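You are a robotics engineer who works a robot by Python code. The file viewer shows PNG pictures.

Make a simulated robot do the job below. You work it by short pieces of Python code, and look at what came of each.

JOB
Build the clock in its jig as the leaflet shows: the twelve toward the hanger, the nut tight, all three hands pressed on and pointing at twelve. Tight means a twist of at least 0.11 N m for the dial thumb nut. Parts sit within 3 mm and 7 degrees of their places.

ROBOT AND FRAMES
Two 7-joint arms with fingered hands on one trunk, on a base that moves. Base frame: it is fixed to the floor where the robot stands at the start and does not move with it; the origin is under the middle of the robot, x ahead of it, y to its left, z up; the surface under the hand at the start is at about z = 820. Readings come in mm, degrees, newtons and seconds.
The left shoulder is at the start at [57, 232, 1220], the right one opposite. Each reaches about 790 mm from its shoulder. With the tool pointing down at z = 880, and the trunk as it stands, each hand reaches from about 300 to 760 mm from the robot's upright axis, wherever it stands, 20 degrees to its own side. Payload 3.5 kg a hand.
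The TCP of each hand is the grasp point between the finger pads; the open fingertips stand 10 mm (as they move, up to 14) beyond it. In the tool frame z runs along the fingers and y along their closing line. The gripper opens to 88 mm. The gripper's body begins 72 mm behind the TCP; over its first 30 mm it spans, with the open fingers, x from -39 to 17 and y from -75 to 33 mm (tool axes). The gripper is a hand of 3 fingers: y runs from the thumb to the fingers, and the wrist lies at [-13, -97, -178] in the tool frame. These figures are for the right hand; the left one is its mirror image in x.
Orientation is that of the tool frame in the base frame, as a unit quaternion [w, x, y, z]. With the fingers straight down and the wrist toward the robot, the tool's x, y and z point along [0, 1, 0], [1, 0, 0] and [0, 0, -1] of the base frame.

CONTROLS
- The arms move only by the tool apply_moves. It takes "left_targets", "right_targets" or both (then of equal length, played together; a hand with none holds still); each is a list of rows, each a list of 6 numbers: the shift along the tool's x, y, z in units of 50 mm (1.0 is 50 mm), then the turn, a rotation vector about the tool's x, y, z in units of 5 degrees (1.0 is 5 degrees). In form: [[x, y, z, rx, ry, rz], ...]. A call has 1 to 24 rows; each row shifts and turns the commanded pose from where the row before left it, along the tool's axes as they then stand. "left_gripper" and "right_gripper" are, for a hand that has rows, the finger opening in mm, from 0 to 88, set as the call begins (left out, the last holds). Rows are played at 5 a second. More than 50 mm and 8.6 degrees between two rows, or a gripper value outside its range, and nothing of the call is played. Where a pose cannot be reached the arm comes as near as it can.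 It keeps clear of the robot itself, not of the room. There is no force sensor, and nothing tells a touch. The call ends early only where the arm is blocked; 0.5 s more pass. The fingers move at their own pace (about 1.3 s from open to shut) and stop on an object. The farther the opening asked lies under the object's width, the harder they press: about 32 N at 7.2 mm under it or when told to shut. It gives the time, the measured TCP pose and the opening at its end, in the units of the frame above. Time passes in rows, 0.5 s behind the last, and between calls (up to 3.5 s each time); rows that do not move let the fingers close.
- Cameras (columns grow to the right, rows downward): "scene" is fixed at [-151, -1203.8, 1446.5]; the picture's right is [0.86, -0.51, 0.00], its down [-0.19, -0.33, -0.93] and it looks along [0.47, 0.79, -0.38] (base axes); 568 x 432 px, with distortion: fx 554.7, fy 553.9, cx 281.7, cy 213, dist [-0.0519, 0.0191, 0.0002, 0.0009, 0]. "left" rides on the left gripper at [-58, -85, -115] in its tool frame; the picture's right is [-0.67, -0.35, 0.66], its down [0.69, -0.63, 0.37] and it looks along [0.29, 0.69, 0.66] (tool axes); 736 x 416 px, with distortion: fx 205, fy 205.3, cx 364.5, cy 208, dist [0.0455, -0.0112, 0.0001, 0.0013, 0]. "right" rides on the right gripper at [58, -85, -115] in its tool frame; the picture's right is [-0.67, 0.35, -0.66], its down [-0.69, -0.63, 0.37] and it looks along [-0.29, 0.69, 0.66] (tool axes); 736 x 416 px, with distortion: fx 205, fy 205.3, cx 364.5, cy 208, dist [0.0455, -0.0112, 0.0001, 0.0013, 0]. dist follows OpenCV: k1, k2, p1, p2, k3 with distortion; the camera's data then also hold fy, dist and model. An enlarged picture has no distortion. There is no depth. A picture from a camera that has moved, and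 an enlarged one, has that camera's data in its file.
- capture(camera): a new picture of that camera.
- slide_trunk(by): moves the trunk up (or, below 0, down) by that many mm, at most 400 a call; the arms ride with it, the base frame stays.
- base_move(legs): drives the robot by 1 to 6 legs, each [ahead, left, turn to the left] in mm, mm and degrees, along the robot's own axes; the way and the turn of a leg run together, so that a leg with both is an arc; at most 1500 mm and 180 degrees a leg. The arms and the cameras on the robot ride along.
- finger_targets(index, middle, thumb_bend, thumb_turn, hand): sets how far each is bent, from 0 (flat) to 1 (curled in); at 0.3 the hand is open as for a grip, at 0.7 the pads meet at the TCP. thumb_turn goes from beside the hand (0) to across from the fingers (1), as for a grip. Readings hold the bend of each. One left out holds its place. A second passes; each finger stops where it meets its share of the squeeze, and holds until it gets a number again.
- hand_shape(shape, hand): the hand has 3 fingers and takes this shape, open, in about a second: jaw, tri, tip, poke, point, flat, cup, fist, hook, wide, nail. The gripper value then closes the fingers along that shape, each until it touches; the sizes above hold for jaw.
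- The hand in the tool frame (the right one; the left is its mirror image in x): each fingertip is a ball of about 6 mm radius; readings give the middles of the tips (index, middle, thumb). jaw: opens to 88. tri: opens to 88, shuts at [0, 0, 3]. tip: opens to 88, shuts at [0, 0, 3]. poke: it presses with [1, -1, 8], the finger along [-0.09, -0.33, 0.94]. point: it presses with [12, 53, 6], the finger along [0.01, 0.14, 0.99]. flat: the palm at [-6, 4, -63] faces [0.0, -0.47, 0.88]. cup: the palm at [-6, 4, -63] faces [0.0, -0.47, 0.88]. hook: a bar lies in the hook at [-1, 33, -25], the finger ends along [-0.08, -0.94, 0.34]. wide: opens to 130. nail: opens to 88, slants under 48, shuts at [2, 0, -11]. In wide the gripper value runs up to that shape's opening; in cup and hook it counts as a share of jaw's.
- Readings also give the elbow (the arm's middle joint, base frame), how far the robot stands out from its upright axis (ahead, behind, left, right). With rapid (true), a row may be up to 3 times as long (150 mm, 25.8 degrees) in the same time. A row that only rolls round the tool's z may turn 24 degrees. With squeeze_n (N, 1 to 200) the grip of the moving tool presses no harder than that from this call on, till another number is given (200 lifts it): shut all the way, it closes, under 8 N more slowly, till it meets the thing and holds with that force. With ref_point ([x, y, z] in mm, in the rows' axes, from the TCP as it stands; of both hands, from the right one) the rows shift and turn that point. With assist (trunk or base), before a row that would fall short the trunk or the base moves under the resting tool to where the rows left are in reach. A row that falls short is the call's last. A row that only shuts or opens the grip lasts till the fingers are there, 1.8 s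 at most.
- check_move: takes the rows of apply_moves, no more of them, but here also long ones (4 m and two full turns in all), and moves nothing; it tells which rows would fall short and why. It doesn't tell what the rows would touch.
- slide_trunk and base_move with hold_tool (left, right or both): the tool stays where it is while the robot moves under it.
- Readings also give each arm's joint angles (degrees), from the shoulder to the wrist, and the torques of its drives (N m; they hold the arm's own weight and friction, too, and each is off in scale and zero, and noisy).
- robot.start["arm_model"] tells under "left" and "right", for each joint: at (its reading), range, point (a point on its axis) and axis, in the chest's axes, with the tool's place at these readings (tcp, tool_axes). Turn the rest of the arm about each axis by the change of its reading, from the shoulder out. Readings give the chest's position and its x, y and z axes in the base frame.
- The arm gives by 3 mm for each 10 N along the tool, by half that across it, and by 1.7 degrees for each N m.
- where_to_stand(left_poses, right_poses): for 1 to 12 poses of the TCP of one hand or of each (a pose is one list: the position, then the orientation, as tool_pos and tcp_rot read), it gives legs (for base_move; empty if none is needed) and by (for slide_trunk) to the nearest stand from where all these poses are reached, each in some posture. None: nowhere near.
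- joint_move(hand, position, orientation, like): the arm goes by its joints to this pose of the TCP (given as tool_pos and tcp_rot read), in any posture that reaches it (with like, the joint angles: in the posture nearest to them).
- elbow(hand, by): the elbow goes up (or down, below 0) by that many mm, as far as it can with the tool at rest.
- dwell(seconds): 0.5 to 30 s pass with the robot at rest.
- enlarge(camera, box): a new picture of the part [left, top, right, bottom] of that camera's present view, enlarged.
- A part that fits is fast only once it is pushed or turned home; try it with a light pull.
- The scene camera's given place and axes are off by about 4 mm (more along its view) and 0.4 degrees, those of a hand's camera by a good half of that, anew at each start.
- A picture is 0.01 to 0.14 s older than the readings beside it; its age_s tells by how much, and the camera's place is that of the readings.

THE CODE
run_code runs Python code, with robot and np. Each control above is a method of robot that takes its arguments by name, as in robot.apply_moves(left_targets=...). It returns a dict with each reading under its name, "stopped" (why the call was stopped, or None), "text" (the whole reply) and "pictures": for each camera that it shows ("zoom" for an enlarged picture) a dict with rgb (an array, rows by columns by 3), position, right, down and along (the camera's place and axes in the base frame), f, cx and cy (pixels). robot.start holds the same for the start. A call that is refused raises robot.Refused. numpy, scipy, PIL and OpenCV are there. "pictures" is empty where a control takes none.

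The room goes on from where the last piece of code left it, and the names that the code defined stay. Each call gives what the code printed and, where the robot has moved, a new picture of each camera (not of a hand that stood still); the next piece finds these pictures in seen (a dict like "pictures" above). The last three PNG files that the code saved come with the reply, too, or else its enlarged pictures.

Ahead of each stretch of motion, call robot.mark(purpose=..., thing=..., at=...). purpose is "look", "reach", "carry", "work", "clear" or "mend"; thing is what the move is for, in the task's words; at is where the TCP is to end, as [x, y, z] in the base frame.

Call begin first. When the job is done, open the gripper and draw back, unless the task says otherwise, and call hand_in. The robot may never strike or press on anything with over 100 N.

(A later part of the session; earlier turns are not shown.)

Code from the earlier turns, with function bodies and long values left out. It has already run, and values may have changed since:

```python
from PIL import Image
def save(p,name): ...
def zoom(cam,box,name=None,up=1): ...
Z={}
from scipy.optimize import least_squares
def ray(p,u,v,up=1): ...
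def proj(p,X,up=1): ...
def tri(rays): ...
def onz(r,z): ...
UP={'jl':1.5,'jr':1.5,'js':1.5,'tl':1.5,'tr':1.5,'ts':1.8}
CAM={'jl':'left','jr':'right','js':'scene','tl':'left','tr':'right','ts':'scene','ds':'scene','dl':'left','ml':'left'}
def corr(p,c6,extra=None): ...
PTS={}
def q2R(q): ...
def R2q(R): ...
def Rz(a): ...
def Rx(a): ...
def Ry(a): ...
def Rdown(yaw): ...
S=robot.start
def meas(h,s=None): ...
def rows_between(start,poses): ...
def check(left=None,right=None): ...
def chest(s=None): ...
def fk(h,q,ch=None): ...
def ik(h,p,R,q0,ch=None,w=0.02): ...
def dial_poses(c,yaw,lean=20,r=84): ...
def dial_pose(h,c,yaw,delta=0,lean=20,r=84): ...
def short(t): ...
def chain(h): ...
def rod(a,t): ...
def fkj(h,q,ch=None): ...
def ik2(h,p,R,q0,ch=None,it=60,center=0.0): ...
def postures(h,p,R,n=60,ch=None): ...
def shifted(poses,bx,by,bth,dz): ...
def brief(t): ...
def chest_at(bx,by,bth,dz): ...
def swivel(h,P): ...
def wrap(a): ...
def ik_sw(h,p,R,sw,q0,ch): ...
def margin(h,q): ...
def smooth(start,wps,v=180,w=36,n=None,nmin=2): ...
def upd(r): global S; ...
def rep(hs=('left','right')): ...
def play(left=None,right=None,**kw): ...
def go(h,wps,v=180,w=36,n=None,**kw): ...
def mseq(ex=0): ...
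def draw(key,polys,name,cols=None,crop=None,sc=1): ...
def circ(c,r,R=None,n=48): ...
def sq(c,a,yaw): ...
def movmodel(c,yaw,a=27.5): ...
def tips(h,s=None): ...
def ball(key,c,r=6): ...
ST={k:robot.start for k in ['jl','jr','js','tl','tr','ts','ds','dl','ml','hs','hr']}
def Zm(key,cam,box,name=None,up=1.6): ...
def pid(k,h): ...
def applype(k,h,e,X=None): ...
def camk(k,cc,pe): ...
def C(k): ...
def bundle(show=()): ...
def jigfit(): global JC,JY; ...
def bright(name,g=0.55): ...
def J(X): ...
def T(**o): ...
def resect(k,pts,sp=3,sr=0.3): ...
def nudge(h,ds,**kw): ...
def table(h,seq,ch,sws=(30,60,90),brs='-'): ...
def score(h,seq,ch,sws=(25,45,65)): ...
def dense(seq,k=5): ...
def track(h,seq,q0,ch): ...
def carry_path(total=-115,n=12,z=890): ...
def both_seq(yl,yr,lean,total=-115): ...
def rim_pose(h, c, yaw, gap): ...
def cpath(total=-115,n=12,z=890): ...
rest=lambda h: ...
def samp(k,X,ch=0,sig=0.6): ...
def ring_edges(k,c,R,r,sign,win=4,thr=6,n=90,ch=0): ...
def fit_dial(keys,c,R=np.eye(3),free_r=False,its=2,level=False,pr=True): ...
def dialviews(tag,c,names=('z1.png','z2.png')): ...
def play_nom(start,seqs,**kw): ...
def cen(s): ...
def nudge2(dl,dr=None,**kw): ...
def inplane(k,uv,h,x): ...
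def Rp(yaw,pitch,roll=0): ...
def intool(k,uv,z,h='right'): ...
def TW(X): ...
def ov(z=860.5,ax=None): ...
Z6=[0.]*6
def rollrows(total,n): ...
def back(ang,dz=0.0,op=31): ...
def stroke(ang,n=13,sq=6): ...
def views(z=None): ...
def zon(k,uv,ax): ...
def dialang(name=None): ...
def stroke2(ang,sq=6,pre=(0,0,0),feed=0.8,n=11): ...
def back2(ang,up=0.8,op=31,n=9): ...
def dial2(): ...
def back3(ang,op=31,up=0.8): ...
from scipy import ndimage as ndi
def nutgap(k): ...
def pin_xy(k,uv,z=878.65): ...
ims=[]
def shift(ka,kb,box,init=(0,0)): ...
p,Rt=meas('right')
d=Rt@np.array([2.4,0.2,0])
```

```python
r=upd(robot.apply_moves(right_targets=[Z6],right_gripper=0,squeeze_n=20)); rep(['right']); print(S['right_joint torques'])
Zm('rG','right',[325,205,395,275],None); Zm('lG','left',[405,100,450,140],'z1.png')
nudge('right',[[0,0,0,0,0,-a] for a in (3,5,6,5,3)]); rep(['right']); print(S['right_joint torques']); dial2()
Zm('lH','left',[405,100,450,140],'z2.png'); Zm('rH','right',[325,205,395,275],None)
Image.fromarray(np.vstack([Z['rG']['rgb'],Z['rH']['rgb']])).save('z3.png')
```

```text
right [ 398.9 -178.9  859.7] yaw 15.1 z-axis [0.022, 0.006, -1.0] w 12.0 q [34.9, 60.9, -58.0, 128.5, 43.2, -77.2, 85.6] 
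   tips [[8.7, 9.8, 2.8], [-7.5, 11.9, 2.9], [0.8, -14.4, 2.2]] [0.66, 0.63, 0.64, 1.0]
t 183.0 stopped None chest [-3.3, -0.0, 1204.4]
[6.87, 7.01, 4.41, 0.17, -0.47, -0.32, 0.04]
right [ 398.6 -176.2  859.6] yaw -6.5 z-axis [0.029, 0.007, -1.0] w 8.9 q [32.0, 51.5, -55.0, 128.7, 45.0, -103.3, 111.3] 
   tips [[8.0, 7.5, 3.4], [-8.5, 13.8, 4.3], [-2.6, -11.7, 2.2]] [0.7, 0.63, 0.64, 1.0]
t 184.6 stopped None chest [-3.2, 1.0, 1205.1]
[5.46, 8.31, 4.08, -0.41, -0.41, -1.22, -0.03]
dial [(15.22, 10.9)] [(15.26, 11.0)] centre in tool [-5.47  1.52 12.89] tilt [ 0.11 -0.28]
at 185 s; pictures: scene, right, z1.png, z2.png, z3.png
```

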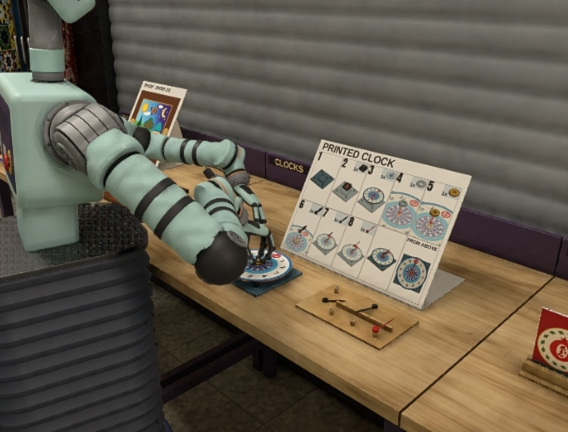

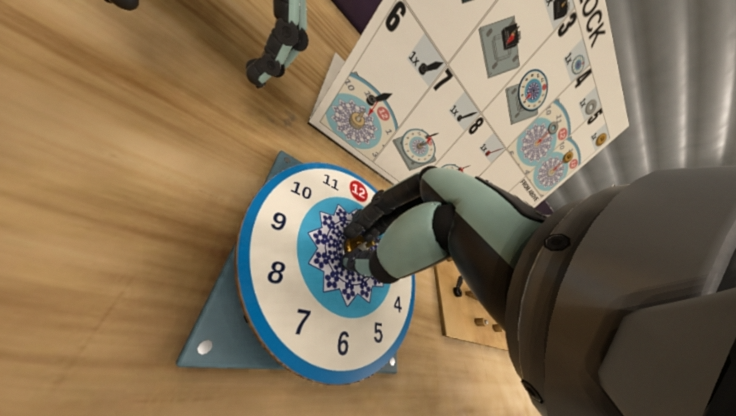

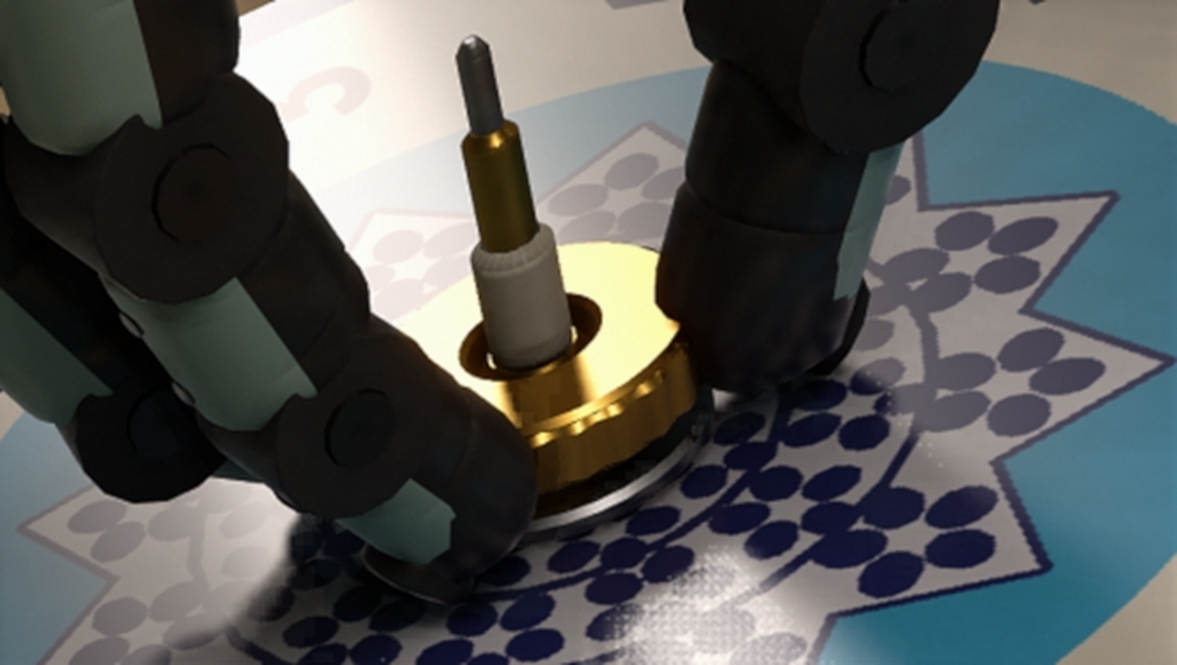

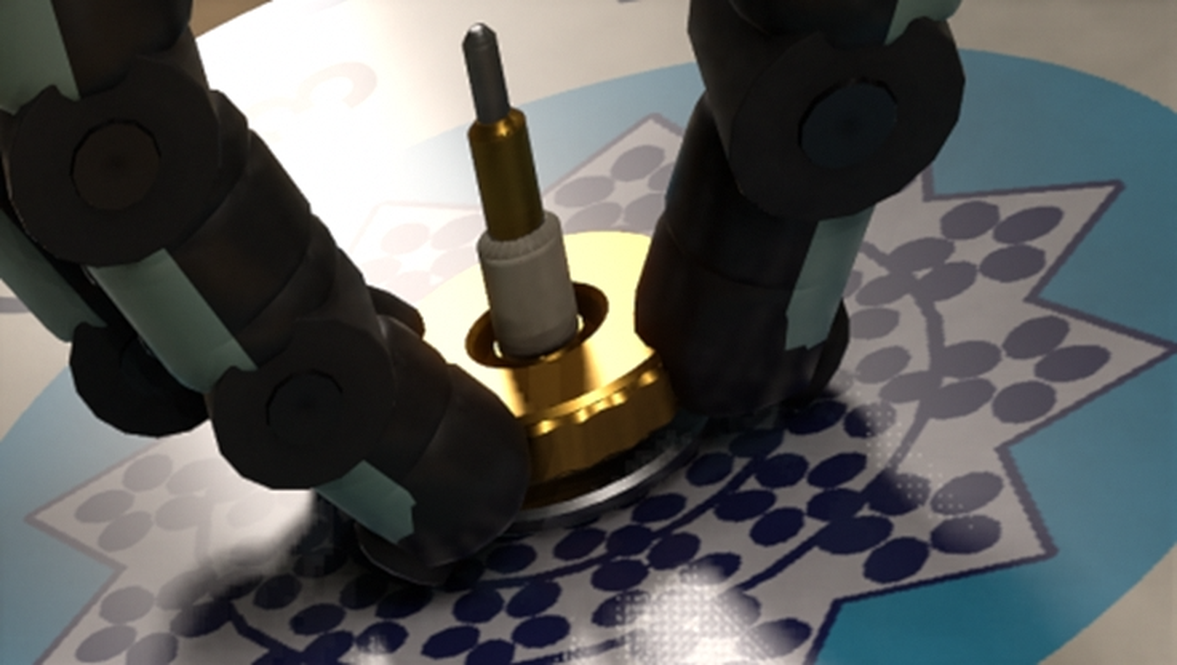

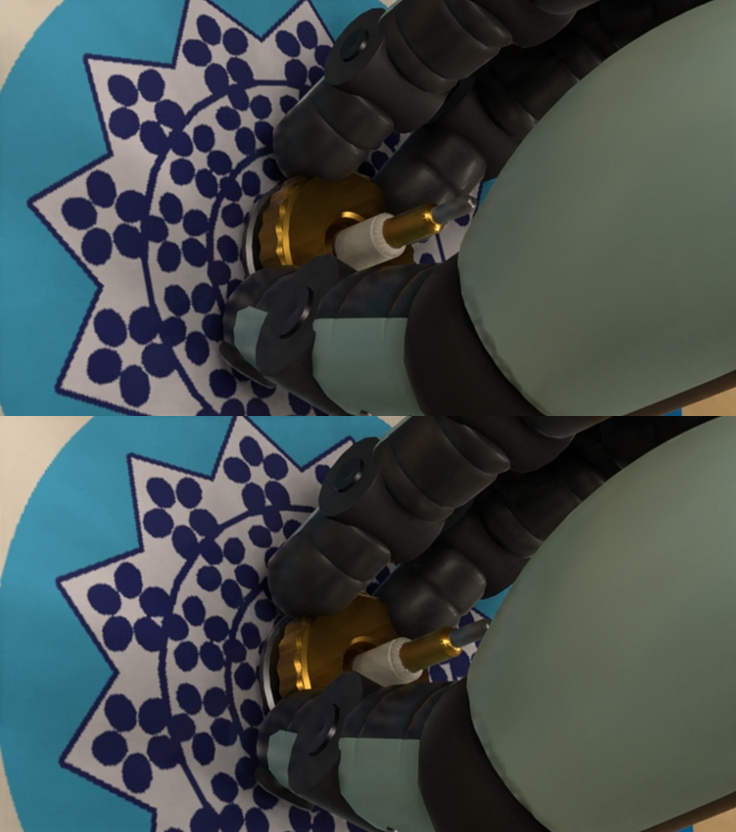

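```python
Zm('tl','left',[350,30,420,100],'z1.png')
Zm('ts','scene',[312,284,396,344],'z2.png',up=1.8)
Zm('lf','right',[305,10,525,200],'z3.png')
for k in ('tl','ts'):
    print(k,{n:np.round(proj(C(k),PTS[n],UP[k])).tolist() for n in ('hourhub','hourtip','minhub','mintip','sechub','sectip','peg1')})
```

```text
tl {'hourhub': [591.0, 542.0], 'hourtip': [422.0, 591.0], 'minhub': [288.0, 509.0], 'mintip': [542.0, 330.0], 'sechub': [562.0, 202.0], 'sectip': [309.0, 373.0], 'peg1': [364.0, 627.0]}
ts {'hourhub': [159.0, 202.0], 'hourtip': [416.0, 229.0], 'minhub': [766.0, 280.0], 'mintip': [516.0, 365.0], 'sechub': [772.0, 559.0], 'sectip': [1020.0, 428.0], 'peg1': [296.0, 58.0]}
at 185 s; pictures: z1.png, z2.png, z3.png
```

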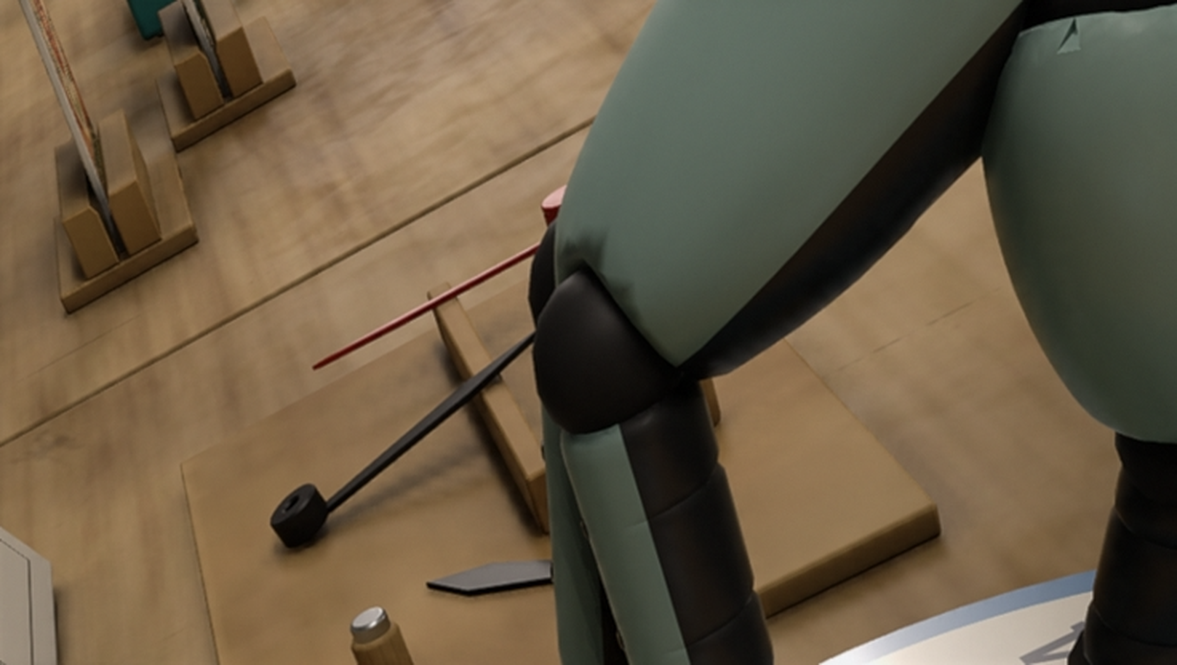

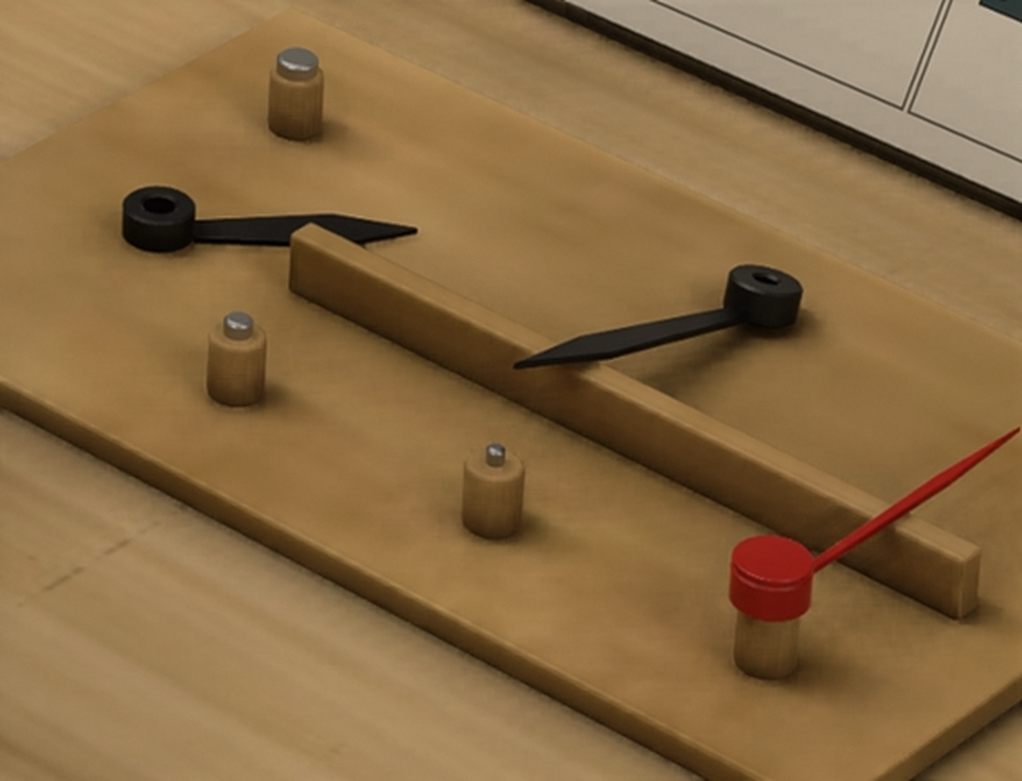

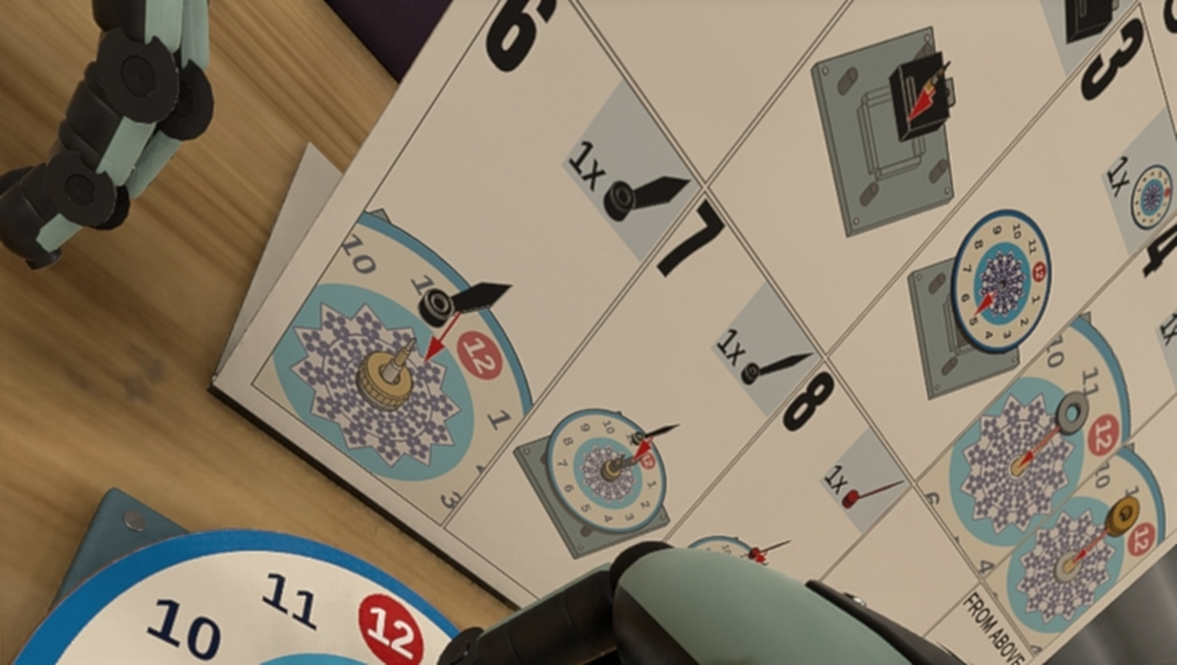

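```python
for k in Z:
    if k in ST and ST[k].get('right_shape')!=S['right_shape']:
        s=ST[k]; print(k,CAM.get(k),s['t'],s.get('right_shape'),s['right_gripper_width'],np.round(s['right_tool_pos']),end=' | ')
Zm('lf','right',[350,70,400,120],'z3.png')
```

```text
jl left 0.0 jaw 87.7 [ 336. -431. 1024.] | jr right 0.0 jaw 87.7 [ 336. -431. 1024.] | js scene 0.0 jaw 87.7 [ 336. -431. 1024.] | tr right 0.0 jaw 87.7 [ 336. -431. 1024.] | ds scene 0.0 jaw 87.7 [ 336. -431. 1024.] | dl left 0.0 jaw 87.7 [ 336. -431. 1024.] | ml left 0.0 jaw 87.7 [ 336. -431. 1024.] | hs scene 0.0 jaw 87.7 [ 336. -431. 1024.] | hr right 0.0 jaw 87.7 [ 336. -431. 1024.] | m2 left 5.4 jaw 87.8 [ 344. -430.  882.] | t2 right 5.4 jaw 87.8 [ 344. -430.  882.] | j2 right 5.4 jaw 87.8 [ 344. -430.  882.] | ms scene 5.4 jaw 87.8 [ 344. -430.  882.] | fl1 left 5.4 jaw 87.8 [ 344. -430.  882.] | fl2 left 5.4 jaw 87.8 [ 344. -430.  882.] | fs scene 5.4 jaw 87.8 [ 344. -430.  882.] | fr1 right 5.4 jaw 87.8 [ 344. -430.  882.] | fr2 right 5.4 jaw 87.8 [ 344. -430.  882.] | m3 left 7.0 jaw 87.8 [ 343. -430.  882.] | m4 left 8.7 jaw 87.8 [ 343. -430.  882.] | m5 left 12.1 jaw 87.8 [ 343. -430.  882.] | m5s scene 12.1 jaw 87.8 [ 343. -430.  882.] | m5r right 12.1 jaw 87.8 [ 343. -430.  882.] | m6 left 13.2 jaw 87.8 [ 342. -432.  882.] | m6s scene 13.2 jaw 87.8 [ 342. -432.  882.] | m6r right 13.2 jaw 87.8 [ 342. -432.  882.] | m7 left 13.2 jaw 87.8 [ 342. -432.  882.] | m7r right 13.2 jaw 87.8 [ 342. -432.  882.] | m7s scene 13.2 jaw 87.8 [ 342. -432.  882.] | m8 left 14.1 jaw 87.8 [ 342. -432.  882.] | m8r right 14.1 jaw 87.8 [ 342. -432.  882.] | m8s scene 14.1 jaw 87.8 [ 342. -432.  882.] | m9 left 15.2 jaw 87.8 [ 343. -432.  882.] | m9r right 15.2 jaw 87.8 [ 343. -432.  882.] | m9s scene 15.2 jaw 87.8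 [ 343. -432.  882.] | m10 left 17.8 jaw 87.8 [ 343. -432.  882.] | m11 left 19.9 jaw 87.8 [ 343. -433. 1010.] | m11r right 19.9 jaw 87.8 [ 343. -433. 1010.] | sh_s scene 19.9 jaw 87.8 [ 343. -433. 1010.] | d2l left 19.9 jaw 87.8 [ 343. -433. 1010.] | d2s scene 19.9 jaw 87.8 [ 343. -433. 1010.] | d3l left 25.5 jaw 49.4 [482.  76. 853.] | d3r right 25.5 jaw 49.4 [482.  76. 853.] | d4l left 27.2 jaw 49.9 [475.  84. 840.] | d4r right 27.2 jaw 49.9 [475.  84. 840.] | d4a left 27.2 jaw 49.9 [475.  84. 840.] | d4b right 27.2 jaw 49.9 [475.  84. 840.] | d5l left 29.3 jaw 49.1 [474.  84. 873.] | d5r right 29.3 jaw 49.1 [474.  84. 873.] | d6l left 34.6 jaw 51.0 [ 324. -209.  886.] | d6r right 34.6 jaw 51.0 [ 324. -209.  886.] | d6a left 34.6 jaw 51.0 [ 324. -209.  886.] | d6b right 34.6 jaw 51.0 [ 324. -209.  886.] | d6s scene 34.6 jaw 51.0 [ 324. -209.  886.] | d7l left 37.1 jaw 50.2 [ 324. -202.  865.] | d7r right 37.1 jaw 50.2 [ 324. -202.  865.] | d7a left 37.1 jaw 50.2 [ 324. -202.  865.] | d7b right 37.1 jaw 50.2 [ 324. -202.  865.] | d7s scene 37.1 jaw 50.2 [ 324. -202.  865.] | d8l left 40.3 jaw 50.2 [ 312. -203.  844.] | d8r right 40.3 jaw 50.2 [ 312. -203.  844.] | d8a left 40.3 jaw 50.2 [ 312. -203.  844.] | d8b right 40.3 jaw 50.2 [ 312. -203.  844.] | d8s scene 40.3 jaw 50.2 [ 312. -203.  844.] | d9l left 42.4 jaw 50.5 [ 325. -208.  848.] | d9r right 42.4 jaw 50.5 [ 325. -208.  848.] | d10l left 44.5 jaw 49.0 [ 320. -219.  846.] | d10r right 44.5 jaw 49.0 [ 320. -219.  846.] | ta left 44.5 jaw 49.0 [ 320. -219.  846.] | tb right 44.5 jaw 49.0 [ 320. -219.  846.] | tc scene 44.5 jaw 49.0 [ 320. -219.  846.] | w1 right 48.7 nail 82.5 [ 461. -494.  880.] | w1s scene 48.7 nail 82.5 [ 461. -494.  880.] | w1l left 48.7 nail 82.5 [ 461. -494.  880.] | w2 right 50.5 nail 30.0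 [ 464. -494.  849.] | w2s scene 50.5 nail 30.0 [ 464. -494.  849.] | w2l left 50.5 nail 30.0 [ 464. -494.  849.] | w3l left 50.5 nail 30.0 [ 464. -494.  849.] | w4 right 52.0 nail 59.8 [ 421. -505.  843.] | w4s scene 52.0 nail 59.8 [ 421. -505.  843.] | w4l left 52.0 nail 59.8 [ 421. -505.  843.] | w5l left 53.5 nail 59.8 [ 440. -500.  830.] | w5 right 53.5 nail 59.8 [ 440. -500.  830.] | w5s scene 53.5 nail 59.8 [ 440. -500.  830.] | w6l left 54.9 nail 59.8 [ 426. -504.  829.] | w6 right 54.9 nail 59.8 [ 426. -504.  829.] | w6s scene 54.9 nail 59.8 [ 426. -504.  829.] | w7l left 57.8 nail 26.5 [ 450. -501.  823.] | w7 right 57.8 nail 26.5 [ 450. -501.  823.] | w7s scene 57.8 nail 26.5 [ 450. -501.  823.] | w8l left 59.7 nail 9.0 [ 449. -499.  823.] | w8 right 59.7 nail 9.0 [ 449. -499.  823.] | w8s scene 59.7 nail 9.0 [ 449. -499.  823.] | w9l left 61.5 nail 0.1 [ 455. -497.  827.] | w9 right 61.5 nail 0.1 [ 455. -497.  827.] | w9s scene 61.5 nail 0.1 [ 455. -497.  827.] | wal left 63.0 nail 27.2 [ 450. -501.  822.] | wa right 63.0 nail 27.2 [ 450. -501.  822.] | was scene 63.0 nail 27.2 [ 450. -501.  822.] | wbl left 64.3 nail 14.8 [ 450. -501.  822.] | wb right 64.3 nail 14.8 [ 450. -501.  822.] | wbs scene 64.3 nail 14.8 [ 450. -501.  822.] | wcl left 65.5 nail 14.5 [ 451. -502.  848.] | wc right 65.5 nail 14.5 [ 451. -502.  848.] | wcs scene 65.5 nail 14.5 [ 451. -502.  848.] | wdl left 68.4 nail 0.2 [ 399. -184.  883.] | wd right 68.4 nail 0.2 [ 399. -184.  883.] | wds scene 68.4 nail 0.2 [ 399. -184.  883.] | we right 68.4 nail 0.2 [ 399. -184.  883.] | wes scene 68.4 nail 0.2 [ 399. -184.  883.] | wf right 70.4 nail 24.3 [ 433. -320.  818.] | wfs scene 70.4 nail 24.3 [ 433. -320.  818.] | wfl left 70.4 nail 24.3 [ 433. -320.  818.] | wg right 71.2 nail 24.3 [ 433.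 -315.  819.] | wgs scene 71.2 nail 24.3 [ 433. -315.  819.] | wgl left 71.2 nail 24.3 [ 433. -315.  819.] | wh right 72.0 nail 24.3 [ 432. -318.  816.] | whs scene 72.0 nail 24.3 [ 432. -318.  816.] | whl left 72.0 nail 24.3 [ 432. -318.  816.] | wi right 73.1 nail 15.2 [ 432. -318.  816.] | wis scene 73.1 nail 15.2 [ 432. -318.  816.] | wil left 73.1 nail 15.2 [ 432. -318.  816.] | wjl left 75.5 nail 14.4 [ 400. -186.  868.] | wj right 75.5 nail 14.4 [ 400. -186.  868.] | wjs scene 75.5 nail 14.4 [ 400. -186.  868.] | wkl left 77.4 nail 5.0 [ 402. -184.  847.] | wk right 77.4 nail 5.0 [ 402. -184.  847.] | wks scene 77.4 nail 5.0 [ 402. -184.  847.] |
at 185 s; pictures: z3.png
```

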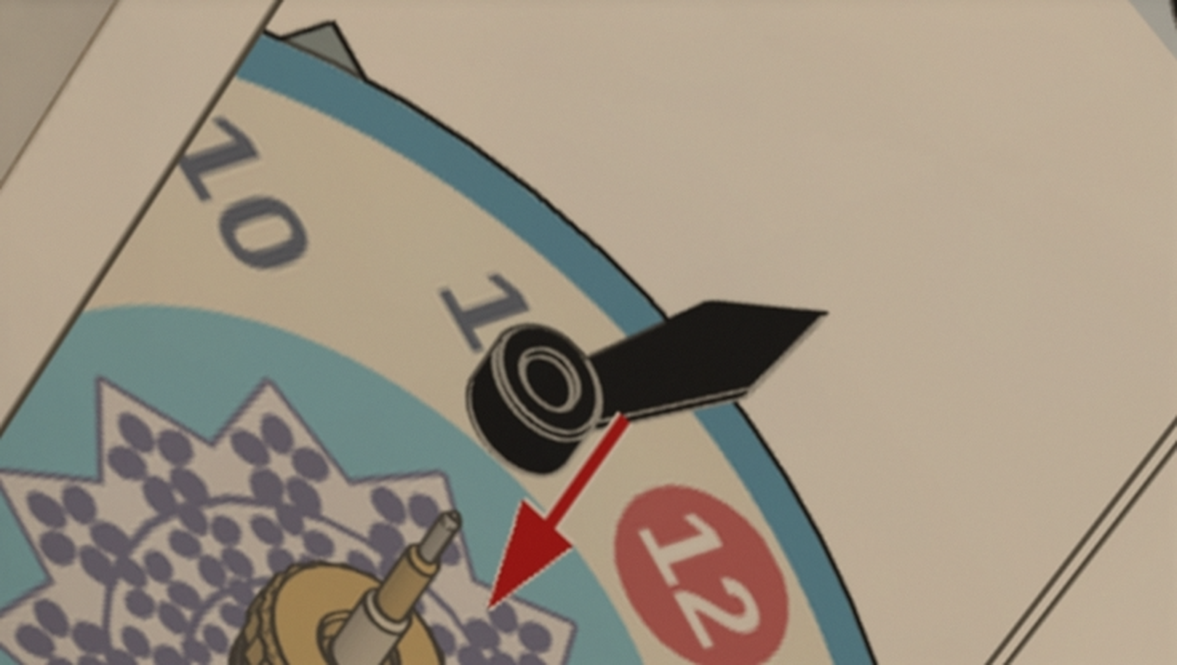

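```python
def show(k,name,g=0.6,sc=1.6):
    im=Z[k]['rgb']; im=(255*(im/255.)**g).astype(np.uint8)
    Image.fromarray(im).resize((int(im.shape[1]*sc),int(im.shape[0]*sc)),Image.LANCZOS).save(name)
show('wjl','z1.png'); show('wkl','z2.png'); show('wis','z3.png',sc=1.8)
for k in ('wjl','wkl','wis','wdl'): print(k,ST[k]['right_fingertips'],ST[k]['right_bend'],np.round(meas('right',ST[k])[1],2).tolist())
```

```text
wjl [[2.1, 11.6, -9.9], [-6.7, -3.0, -45.9], [2.6, -14.9, -11.8]] [0.73, 0.98, 0.5, 1.0] [[-0.24, 0.97, 0.04], [0.97, 0.24, 0.01], [0.0, 0.04, -1.0]]
wkl [[3.4, 5.6, -10.2], [-7.3, -2.5, -43.3], [1.9, -10.6, -13.8]] [0.75, 0.96, 0.5, 1.0] [[-0.24, 0.97, 0.05], [0.97, 0.24, 0.01], [-0.0, 0.05, -1.0]]
wis [[1.7, 13.1, -9.2], [-7.1, -2.8, -42.3], [2.6, -14.9, -11.8]] [0.72, 0.96, 0.5, 1.0] [[-0.24, 0.97, 0.04], [0.97, 0.24, 0.01], [0.0, 0.04, -1.0]]
wdl [[2.8, 2.8, -11.0], [-6.7, -3.3, -42.0], [2.2, -6.2, -11.3]] [0.76, 0.95, 0.55, 1.0] [[-0.24, 0.97, 0.05], [0.97, 0.24, 0.02], [0.0, 0.05, -1.0]]
at 185 s; pictures: z1.png, z2.png, z3.png
```

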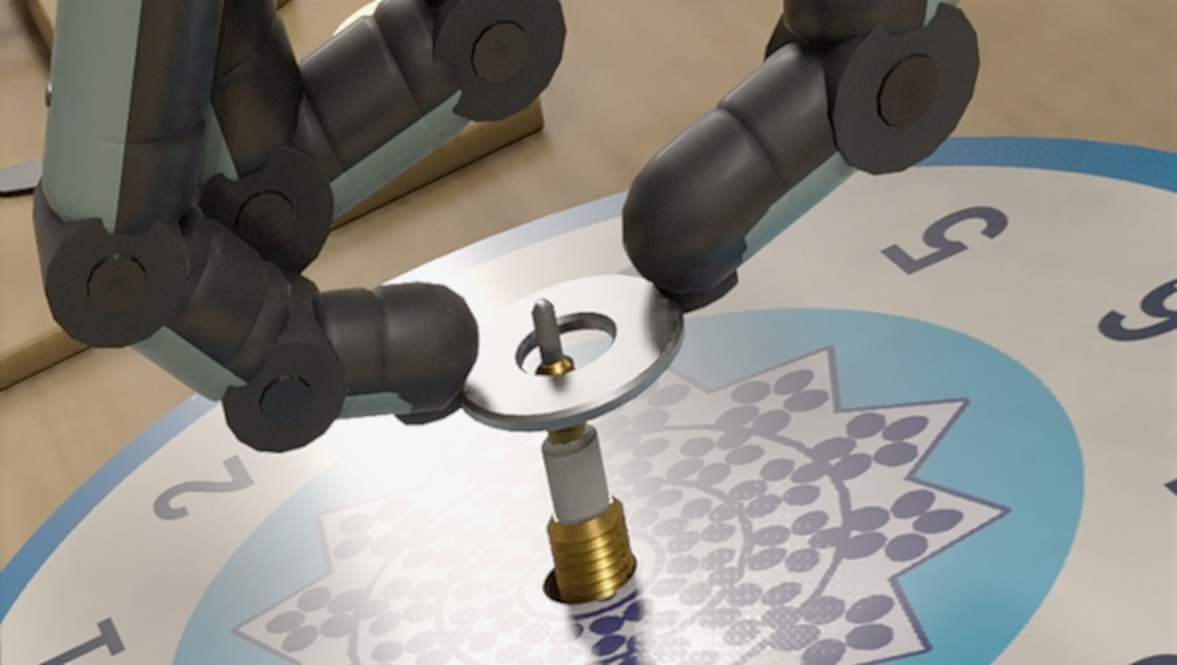

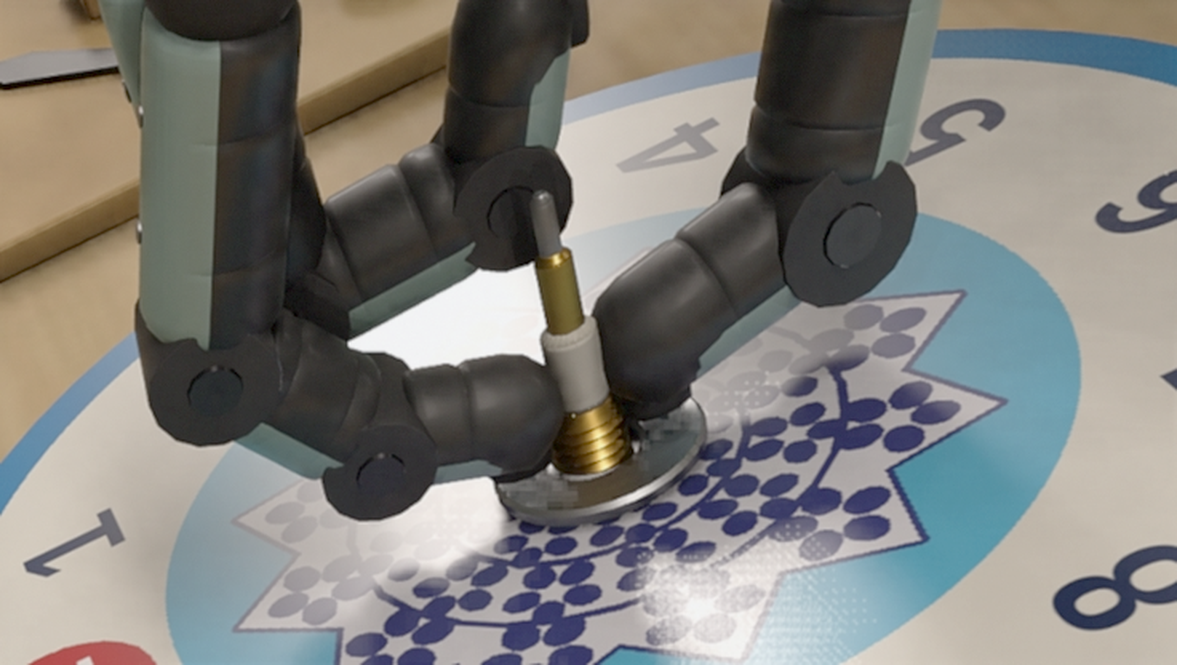

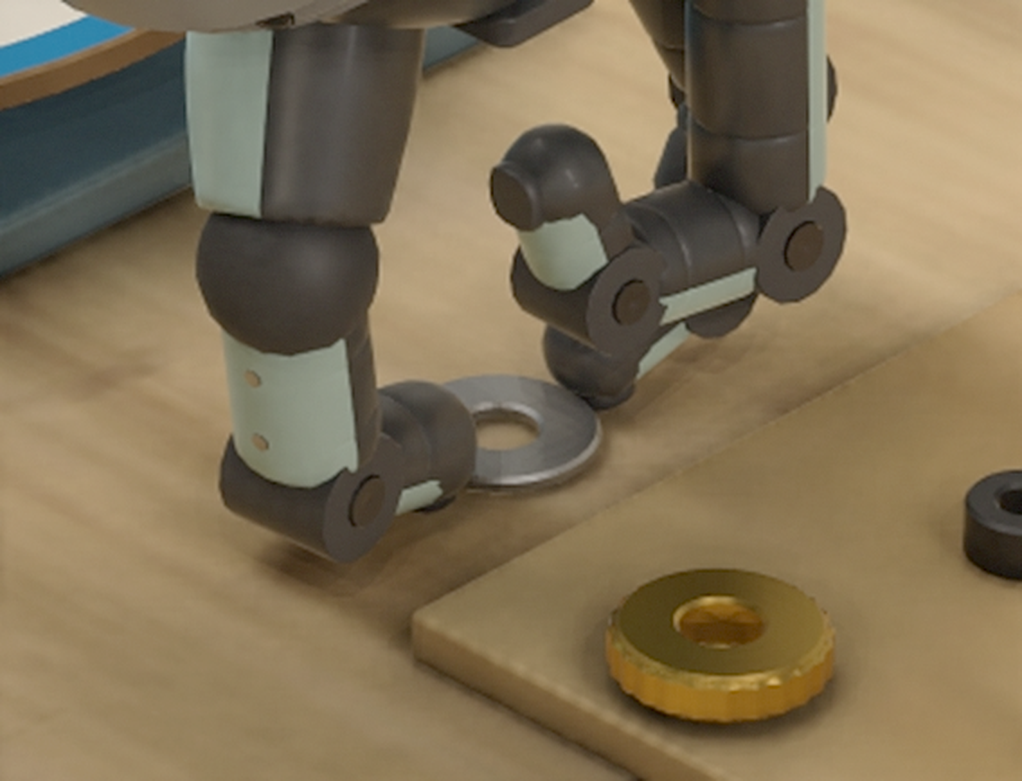

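```python
HH=PTS['hourhub'].copy(); hd=np.degrees(np.arctan2(*(PTS['hourtip']-HH)[1::-1])); print(hd)
yawH=hd+90
RH=Rp(yawH,4)
def tcp_for(c,R,off): return np.array(c)-R@np.array(off)
pre=tcp_for([HH[0],HH[1],832.8],RH,[0,1.1,3.0])+[0,0,13]
print(pre)
p,Rt=meas('right')
wp=[(np.array([399,-180,880]),Rp(-4,2)),(np.array([402,-192,897]),Rp(2,2)),(np.array([440,-310,890]),Rp(40,3.5)),(pre+[0,0,14],Rp(yawH-3,4)),(pre,RH)]
print(check(right=wp))
robot.mark(purpose='clear',thing='thumb nut',at=[402,-192,897])
upd(robot.apply_moves(right_targets=[Z6],right_gripper=32,squeeze_n=200))
path=smooth(meas('right'),wp,v=170,w=36)
k=next(i for i,(q,_) in enumerate(path) if q[2]>888)+1
print(len(path),k)
play(right=path[:k])
robot.mark(purpose='reach',thing='hour hand',at=[float(v) for v in pre-[0,0,13]])
play(right=smooth(meas('right'),wp[2:],v=190,w=38),right_gripper=19)
rep(['right'])
Zm('r1','right',[310,205,400,285],'z2.png'); Zm('s1','scene',[308,280,348,312],'z3.png',up=1.8); Zm('l1','left',[365,62,415,102],'z1.png')
```

```text
-29.83571640143223
[ 459.29 -370.54  848.72]
every row is in reach
right fingertips at the last pose, as now bent (base frame): [[455.0, -364.0, 845.0], [472.0, -366.0, 844.0], [455.0, -386.0, 844.0]]
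12 2
right [ 457.7 -369.9  848. ] yaw 60.2 z-axis [0.034, 0.065, -0.997] w 19.0 q [34.5, 76.1, -52.2, 85.3, 136.8, -49.7, -57.6] 
   tips [[8.4, 16.0, 3.7], [-7.4, 16.2, 3.0], [-0.5, -15.9, 2.0]] [0.61, 0.61, 0.61, 1.0]
t 189.8 stopped None chest [-2.3, -0.6, 1205.3]
at 190 s; pictures: scene, right, z2.png, z3.png, z1.png
```

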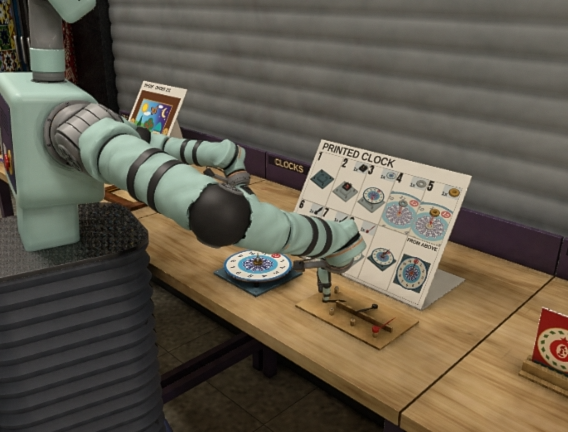

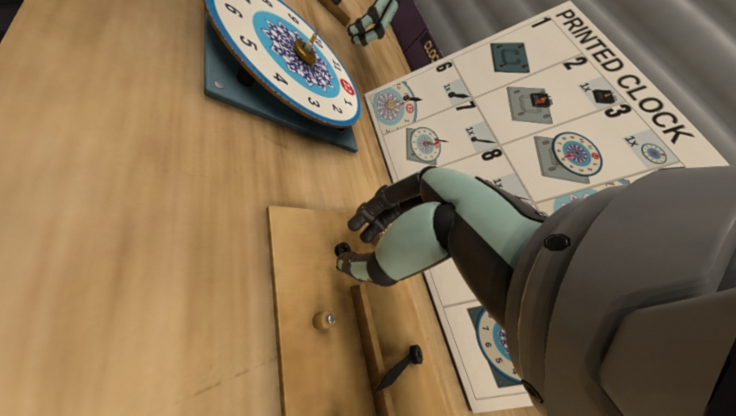

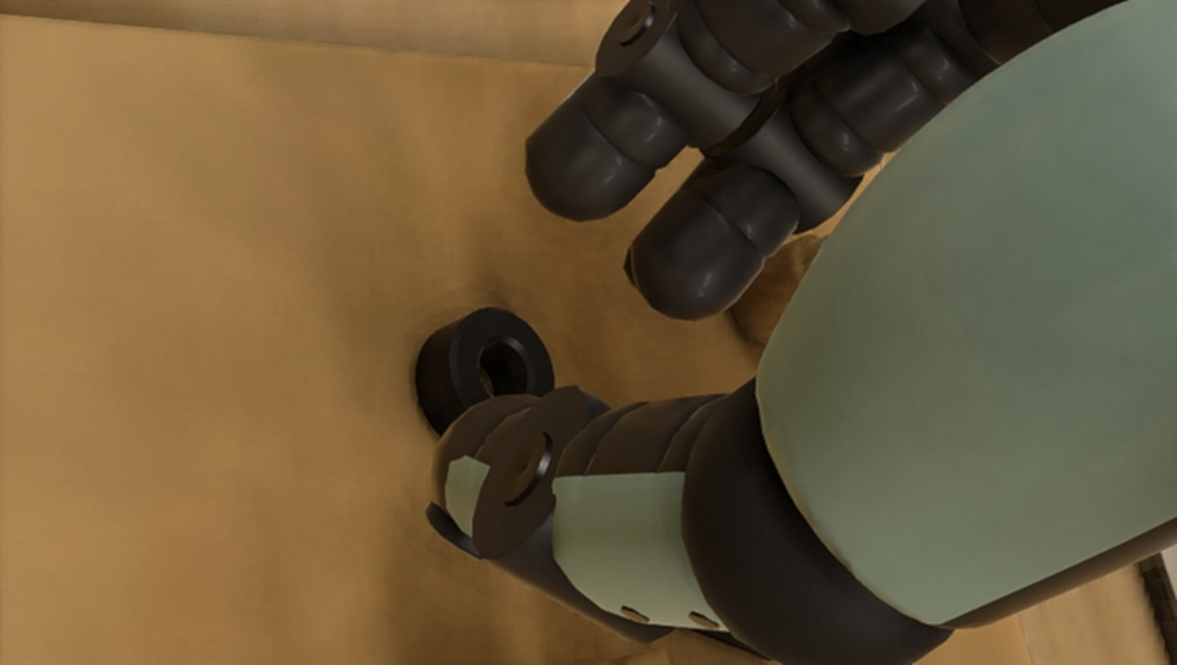

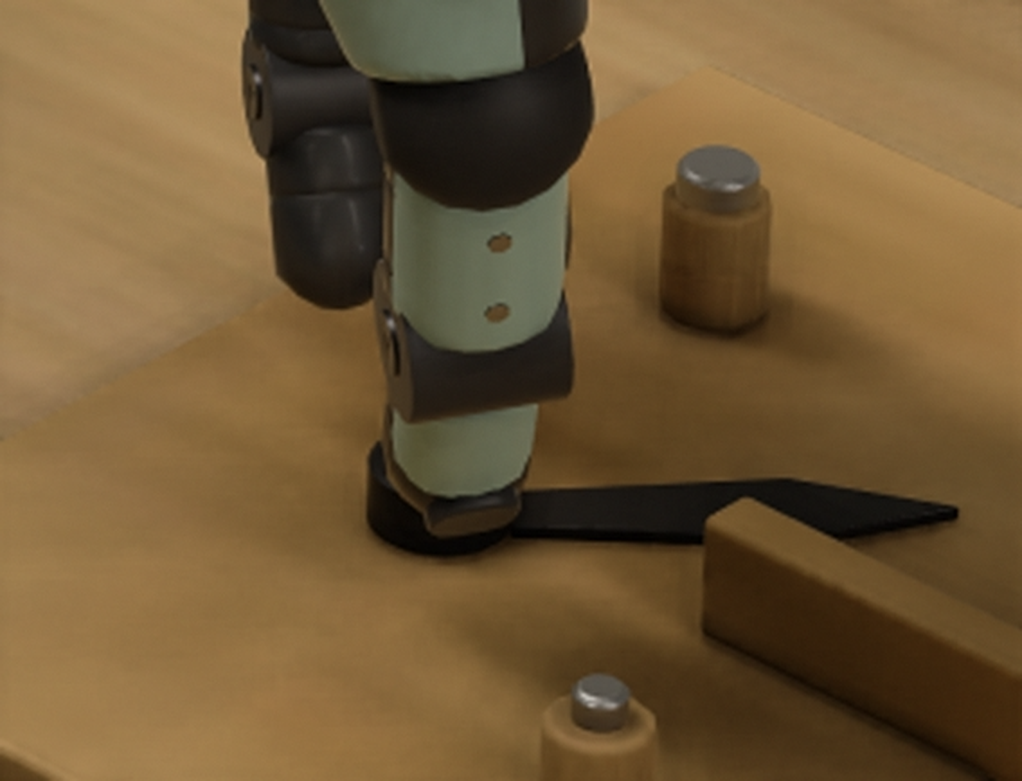

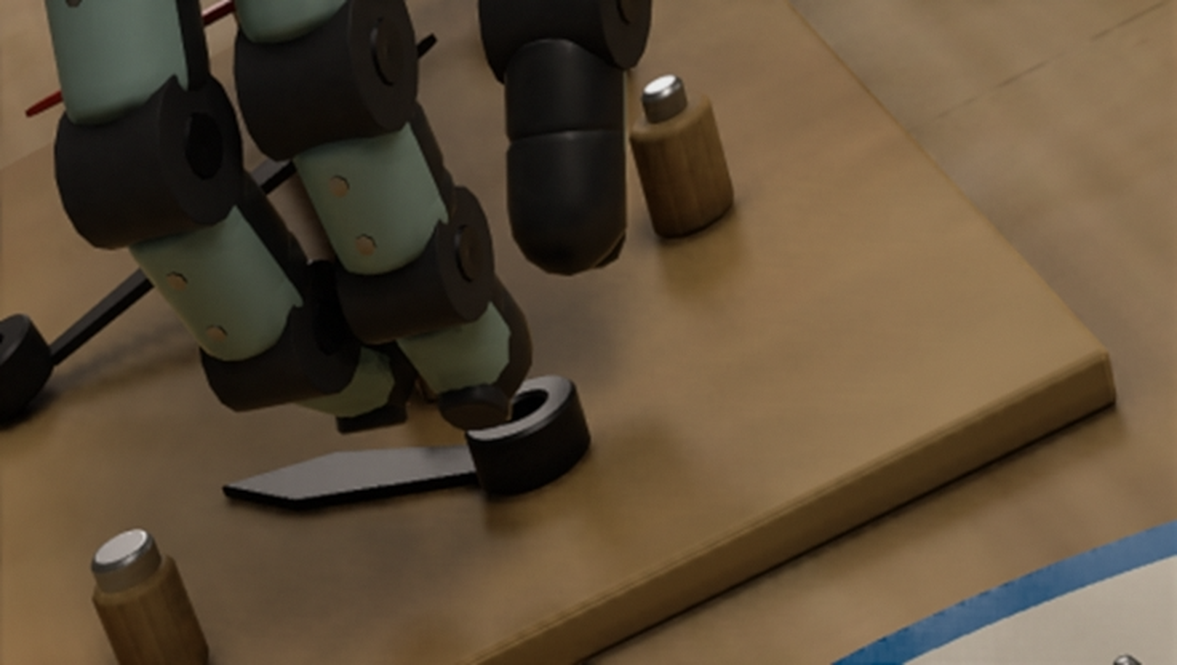

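```python
print('hub',T(l1=(521,406),r1=(503,368)), PTS['hourhub'])
print('tip',T(l1=(223,490),s1=(958,512)), 'peg1',T(l1=(121,547),s1=(718,167)),'peg2',T(l1=(662,87),s1=(601,689)),PTS['peg1'],PTS['peg2'])
Xt,e=T(l1=(567,217),s1=(458,462)); print('thumb',Xt,e)
Xi,e=T(r1=(582,163),s1=(335,250)); print('index',Xi,e)
print(tips('right'))
p,Rt=meas('right')
for z in (14,15,16): print(intool('r1',(503,368),z))
for z in (2,3,4): print(intool('r1',(582,163),z),intool('r1',(690,262),z))
Zm('rw','right',[260,190,440,400],'z1.png')
print({n:np.round(proj(C('rw'),PTS[n],1.6)).tolist() for n in ('hourhub','minhub','mintip','peg2','railL_near')})
```

```text
hub (array([ 459.73, -367.96,  833.38]), array([0.51, 0.51])) [ 459.94 -369.41  832.63]
tip (array([ 499.82, -392.51,  827.15]), array([0.53, 0.53])) peg1 (array([ 502.72, -351.95,  841.05]), array([0.58, 0.58])) peg2 (array([ 442.15, -418.27,  840.87]), array([0.34, 0.34])) [ 502.41 -351.3   840.39] [ 442.01 -417.86  840.36]
thumb [ 451.39 -384.84  843.25] [0.92 0.92]
index [ 462.46 -349.01  842.35] [0.01 0.01]
[[ 458.47 -351.64  845.51]
 [ 472.25 -359.36  846.18]
 [ 450.32 -383.78  844.83]]
[ 0.02  0.71 14.  ]
[-0.43  1.38 15.  ]
[-0.88  2.05 16.  ]
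[ 8.41 15.54  2.  ] [-6.72 16.14  2.  ]
[ 7.99 16.41  3.  ] [-7.27 17.01  3.  ]
[ 7.56 17.28  4.  ] [-7.82 17.89  4.  ]
{'hourhub': [572.0, 199.0], 'minhub': [810.0, 532.0], 'mintip': [666.0, 657.0], 'peg2': [528.0, 423.0], 'railL_near': [620.0, 312.0]}
at 190 s; pictures: z1.png
```

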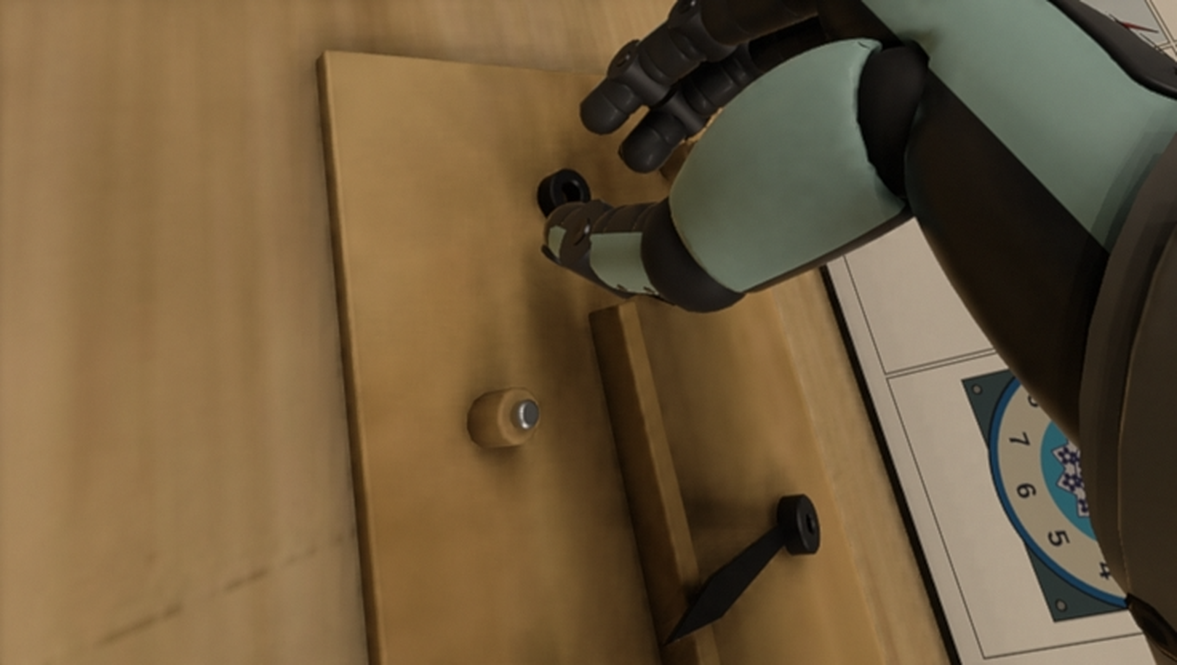

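```python
Zm('rp','right',[270,10,370,90],'z1.png')
Zm('sp','scene',[242,245,274,270],'z3.png',up=1.8); Zm('lp','left',[405,100,450,140],'z2.png')
resect('l1',[('l1',PTS['peg1'],(121,547)),('l1',PTS['peg2'],(662,87)),('l1',PTS['hourtip'],(223,490)),('l1',PTS['hourhub'],(521,406))],sp=1.5,sr=0.1)
Xt,e=T(l1=(567,217),s1=(458,462)); print('thumb',Xt,e)
```

```text
l1 pose err [-0.45 -0.65 -1.26 -0.03  0.09  0.02] res [ 1.54  3.51 -0.23  0.59  0.16 -1.25 -1.36 -2.91]
thumb [ 451.24 -384.53  842.8 ] [0.5 0.5]
at 190 s; pictures: z1.png, z3.png, z2.png
```

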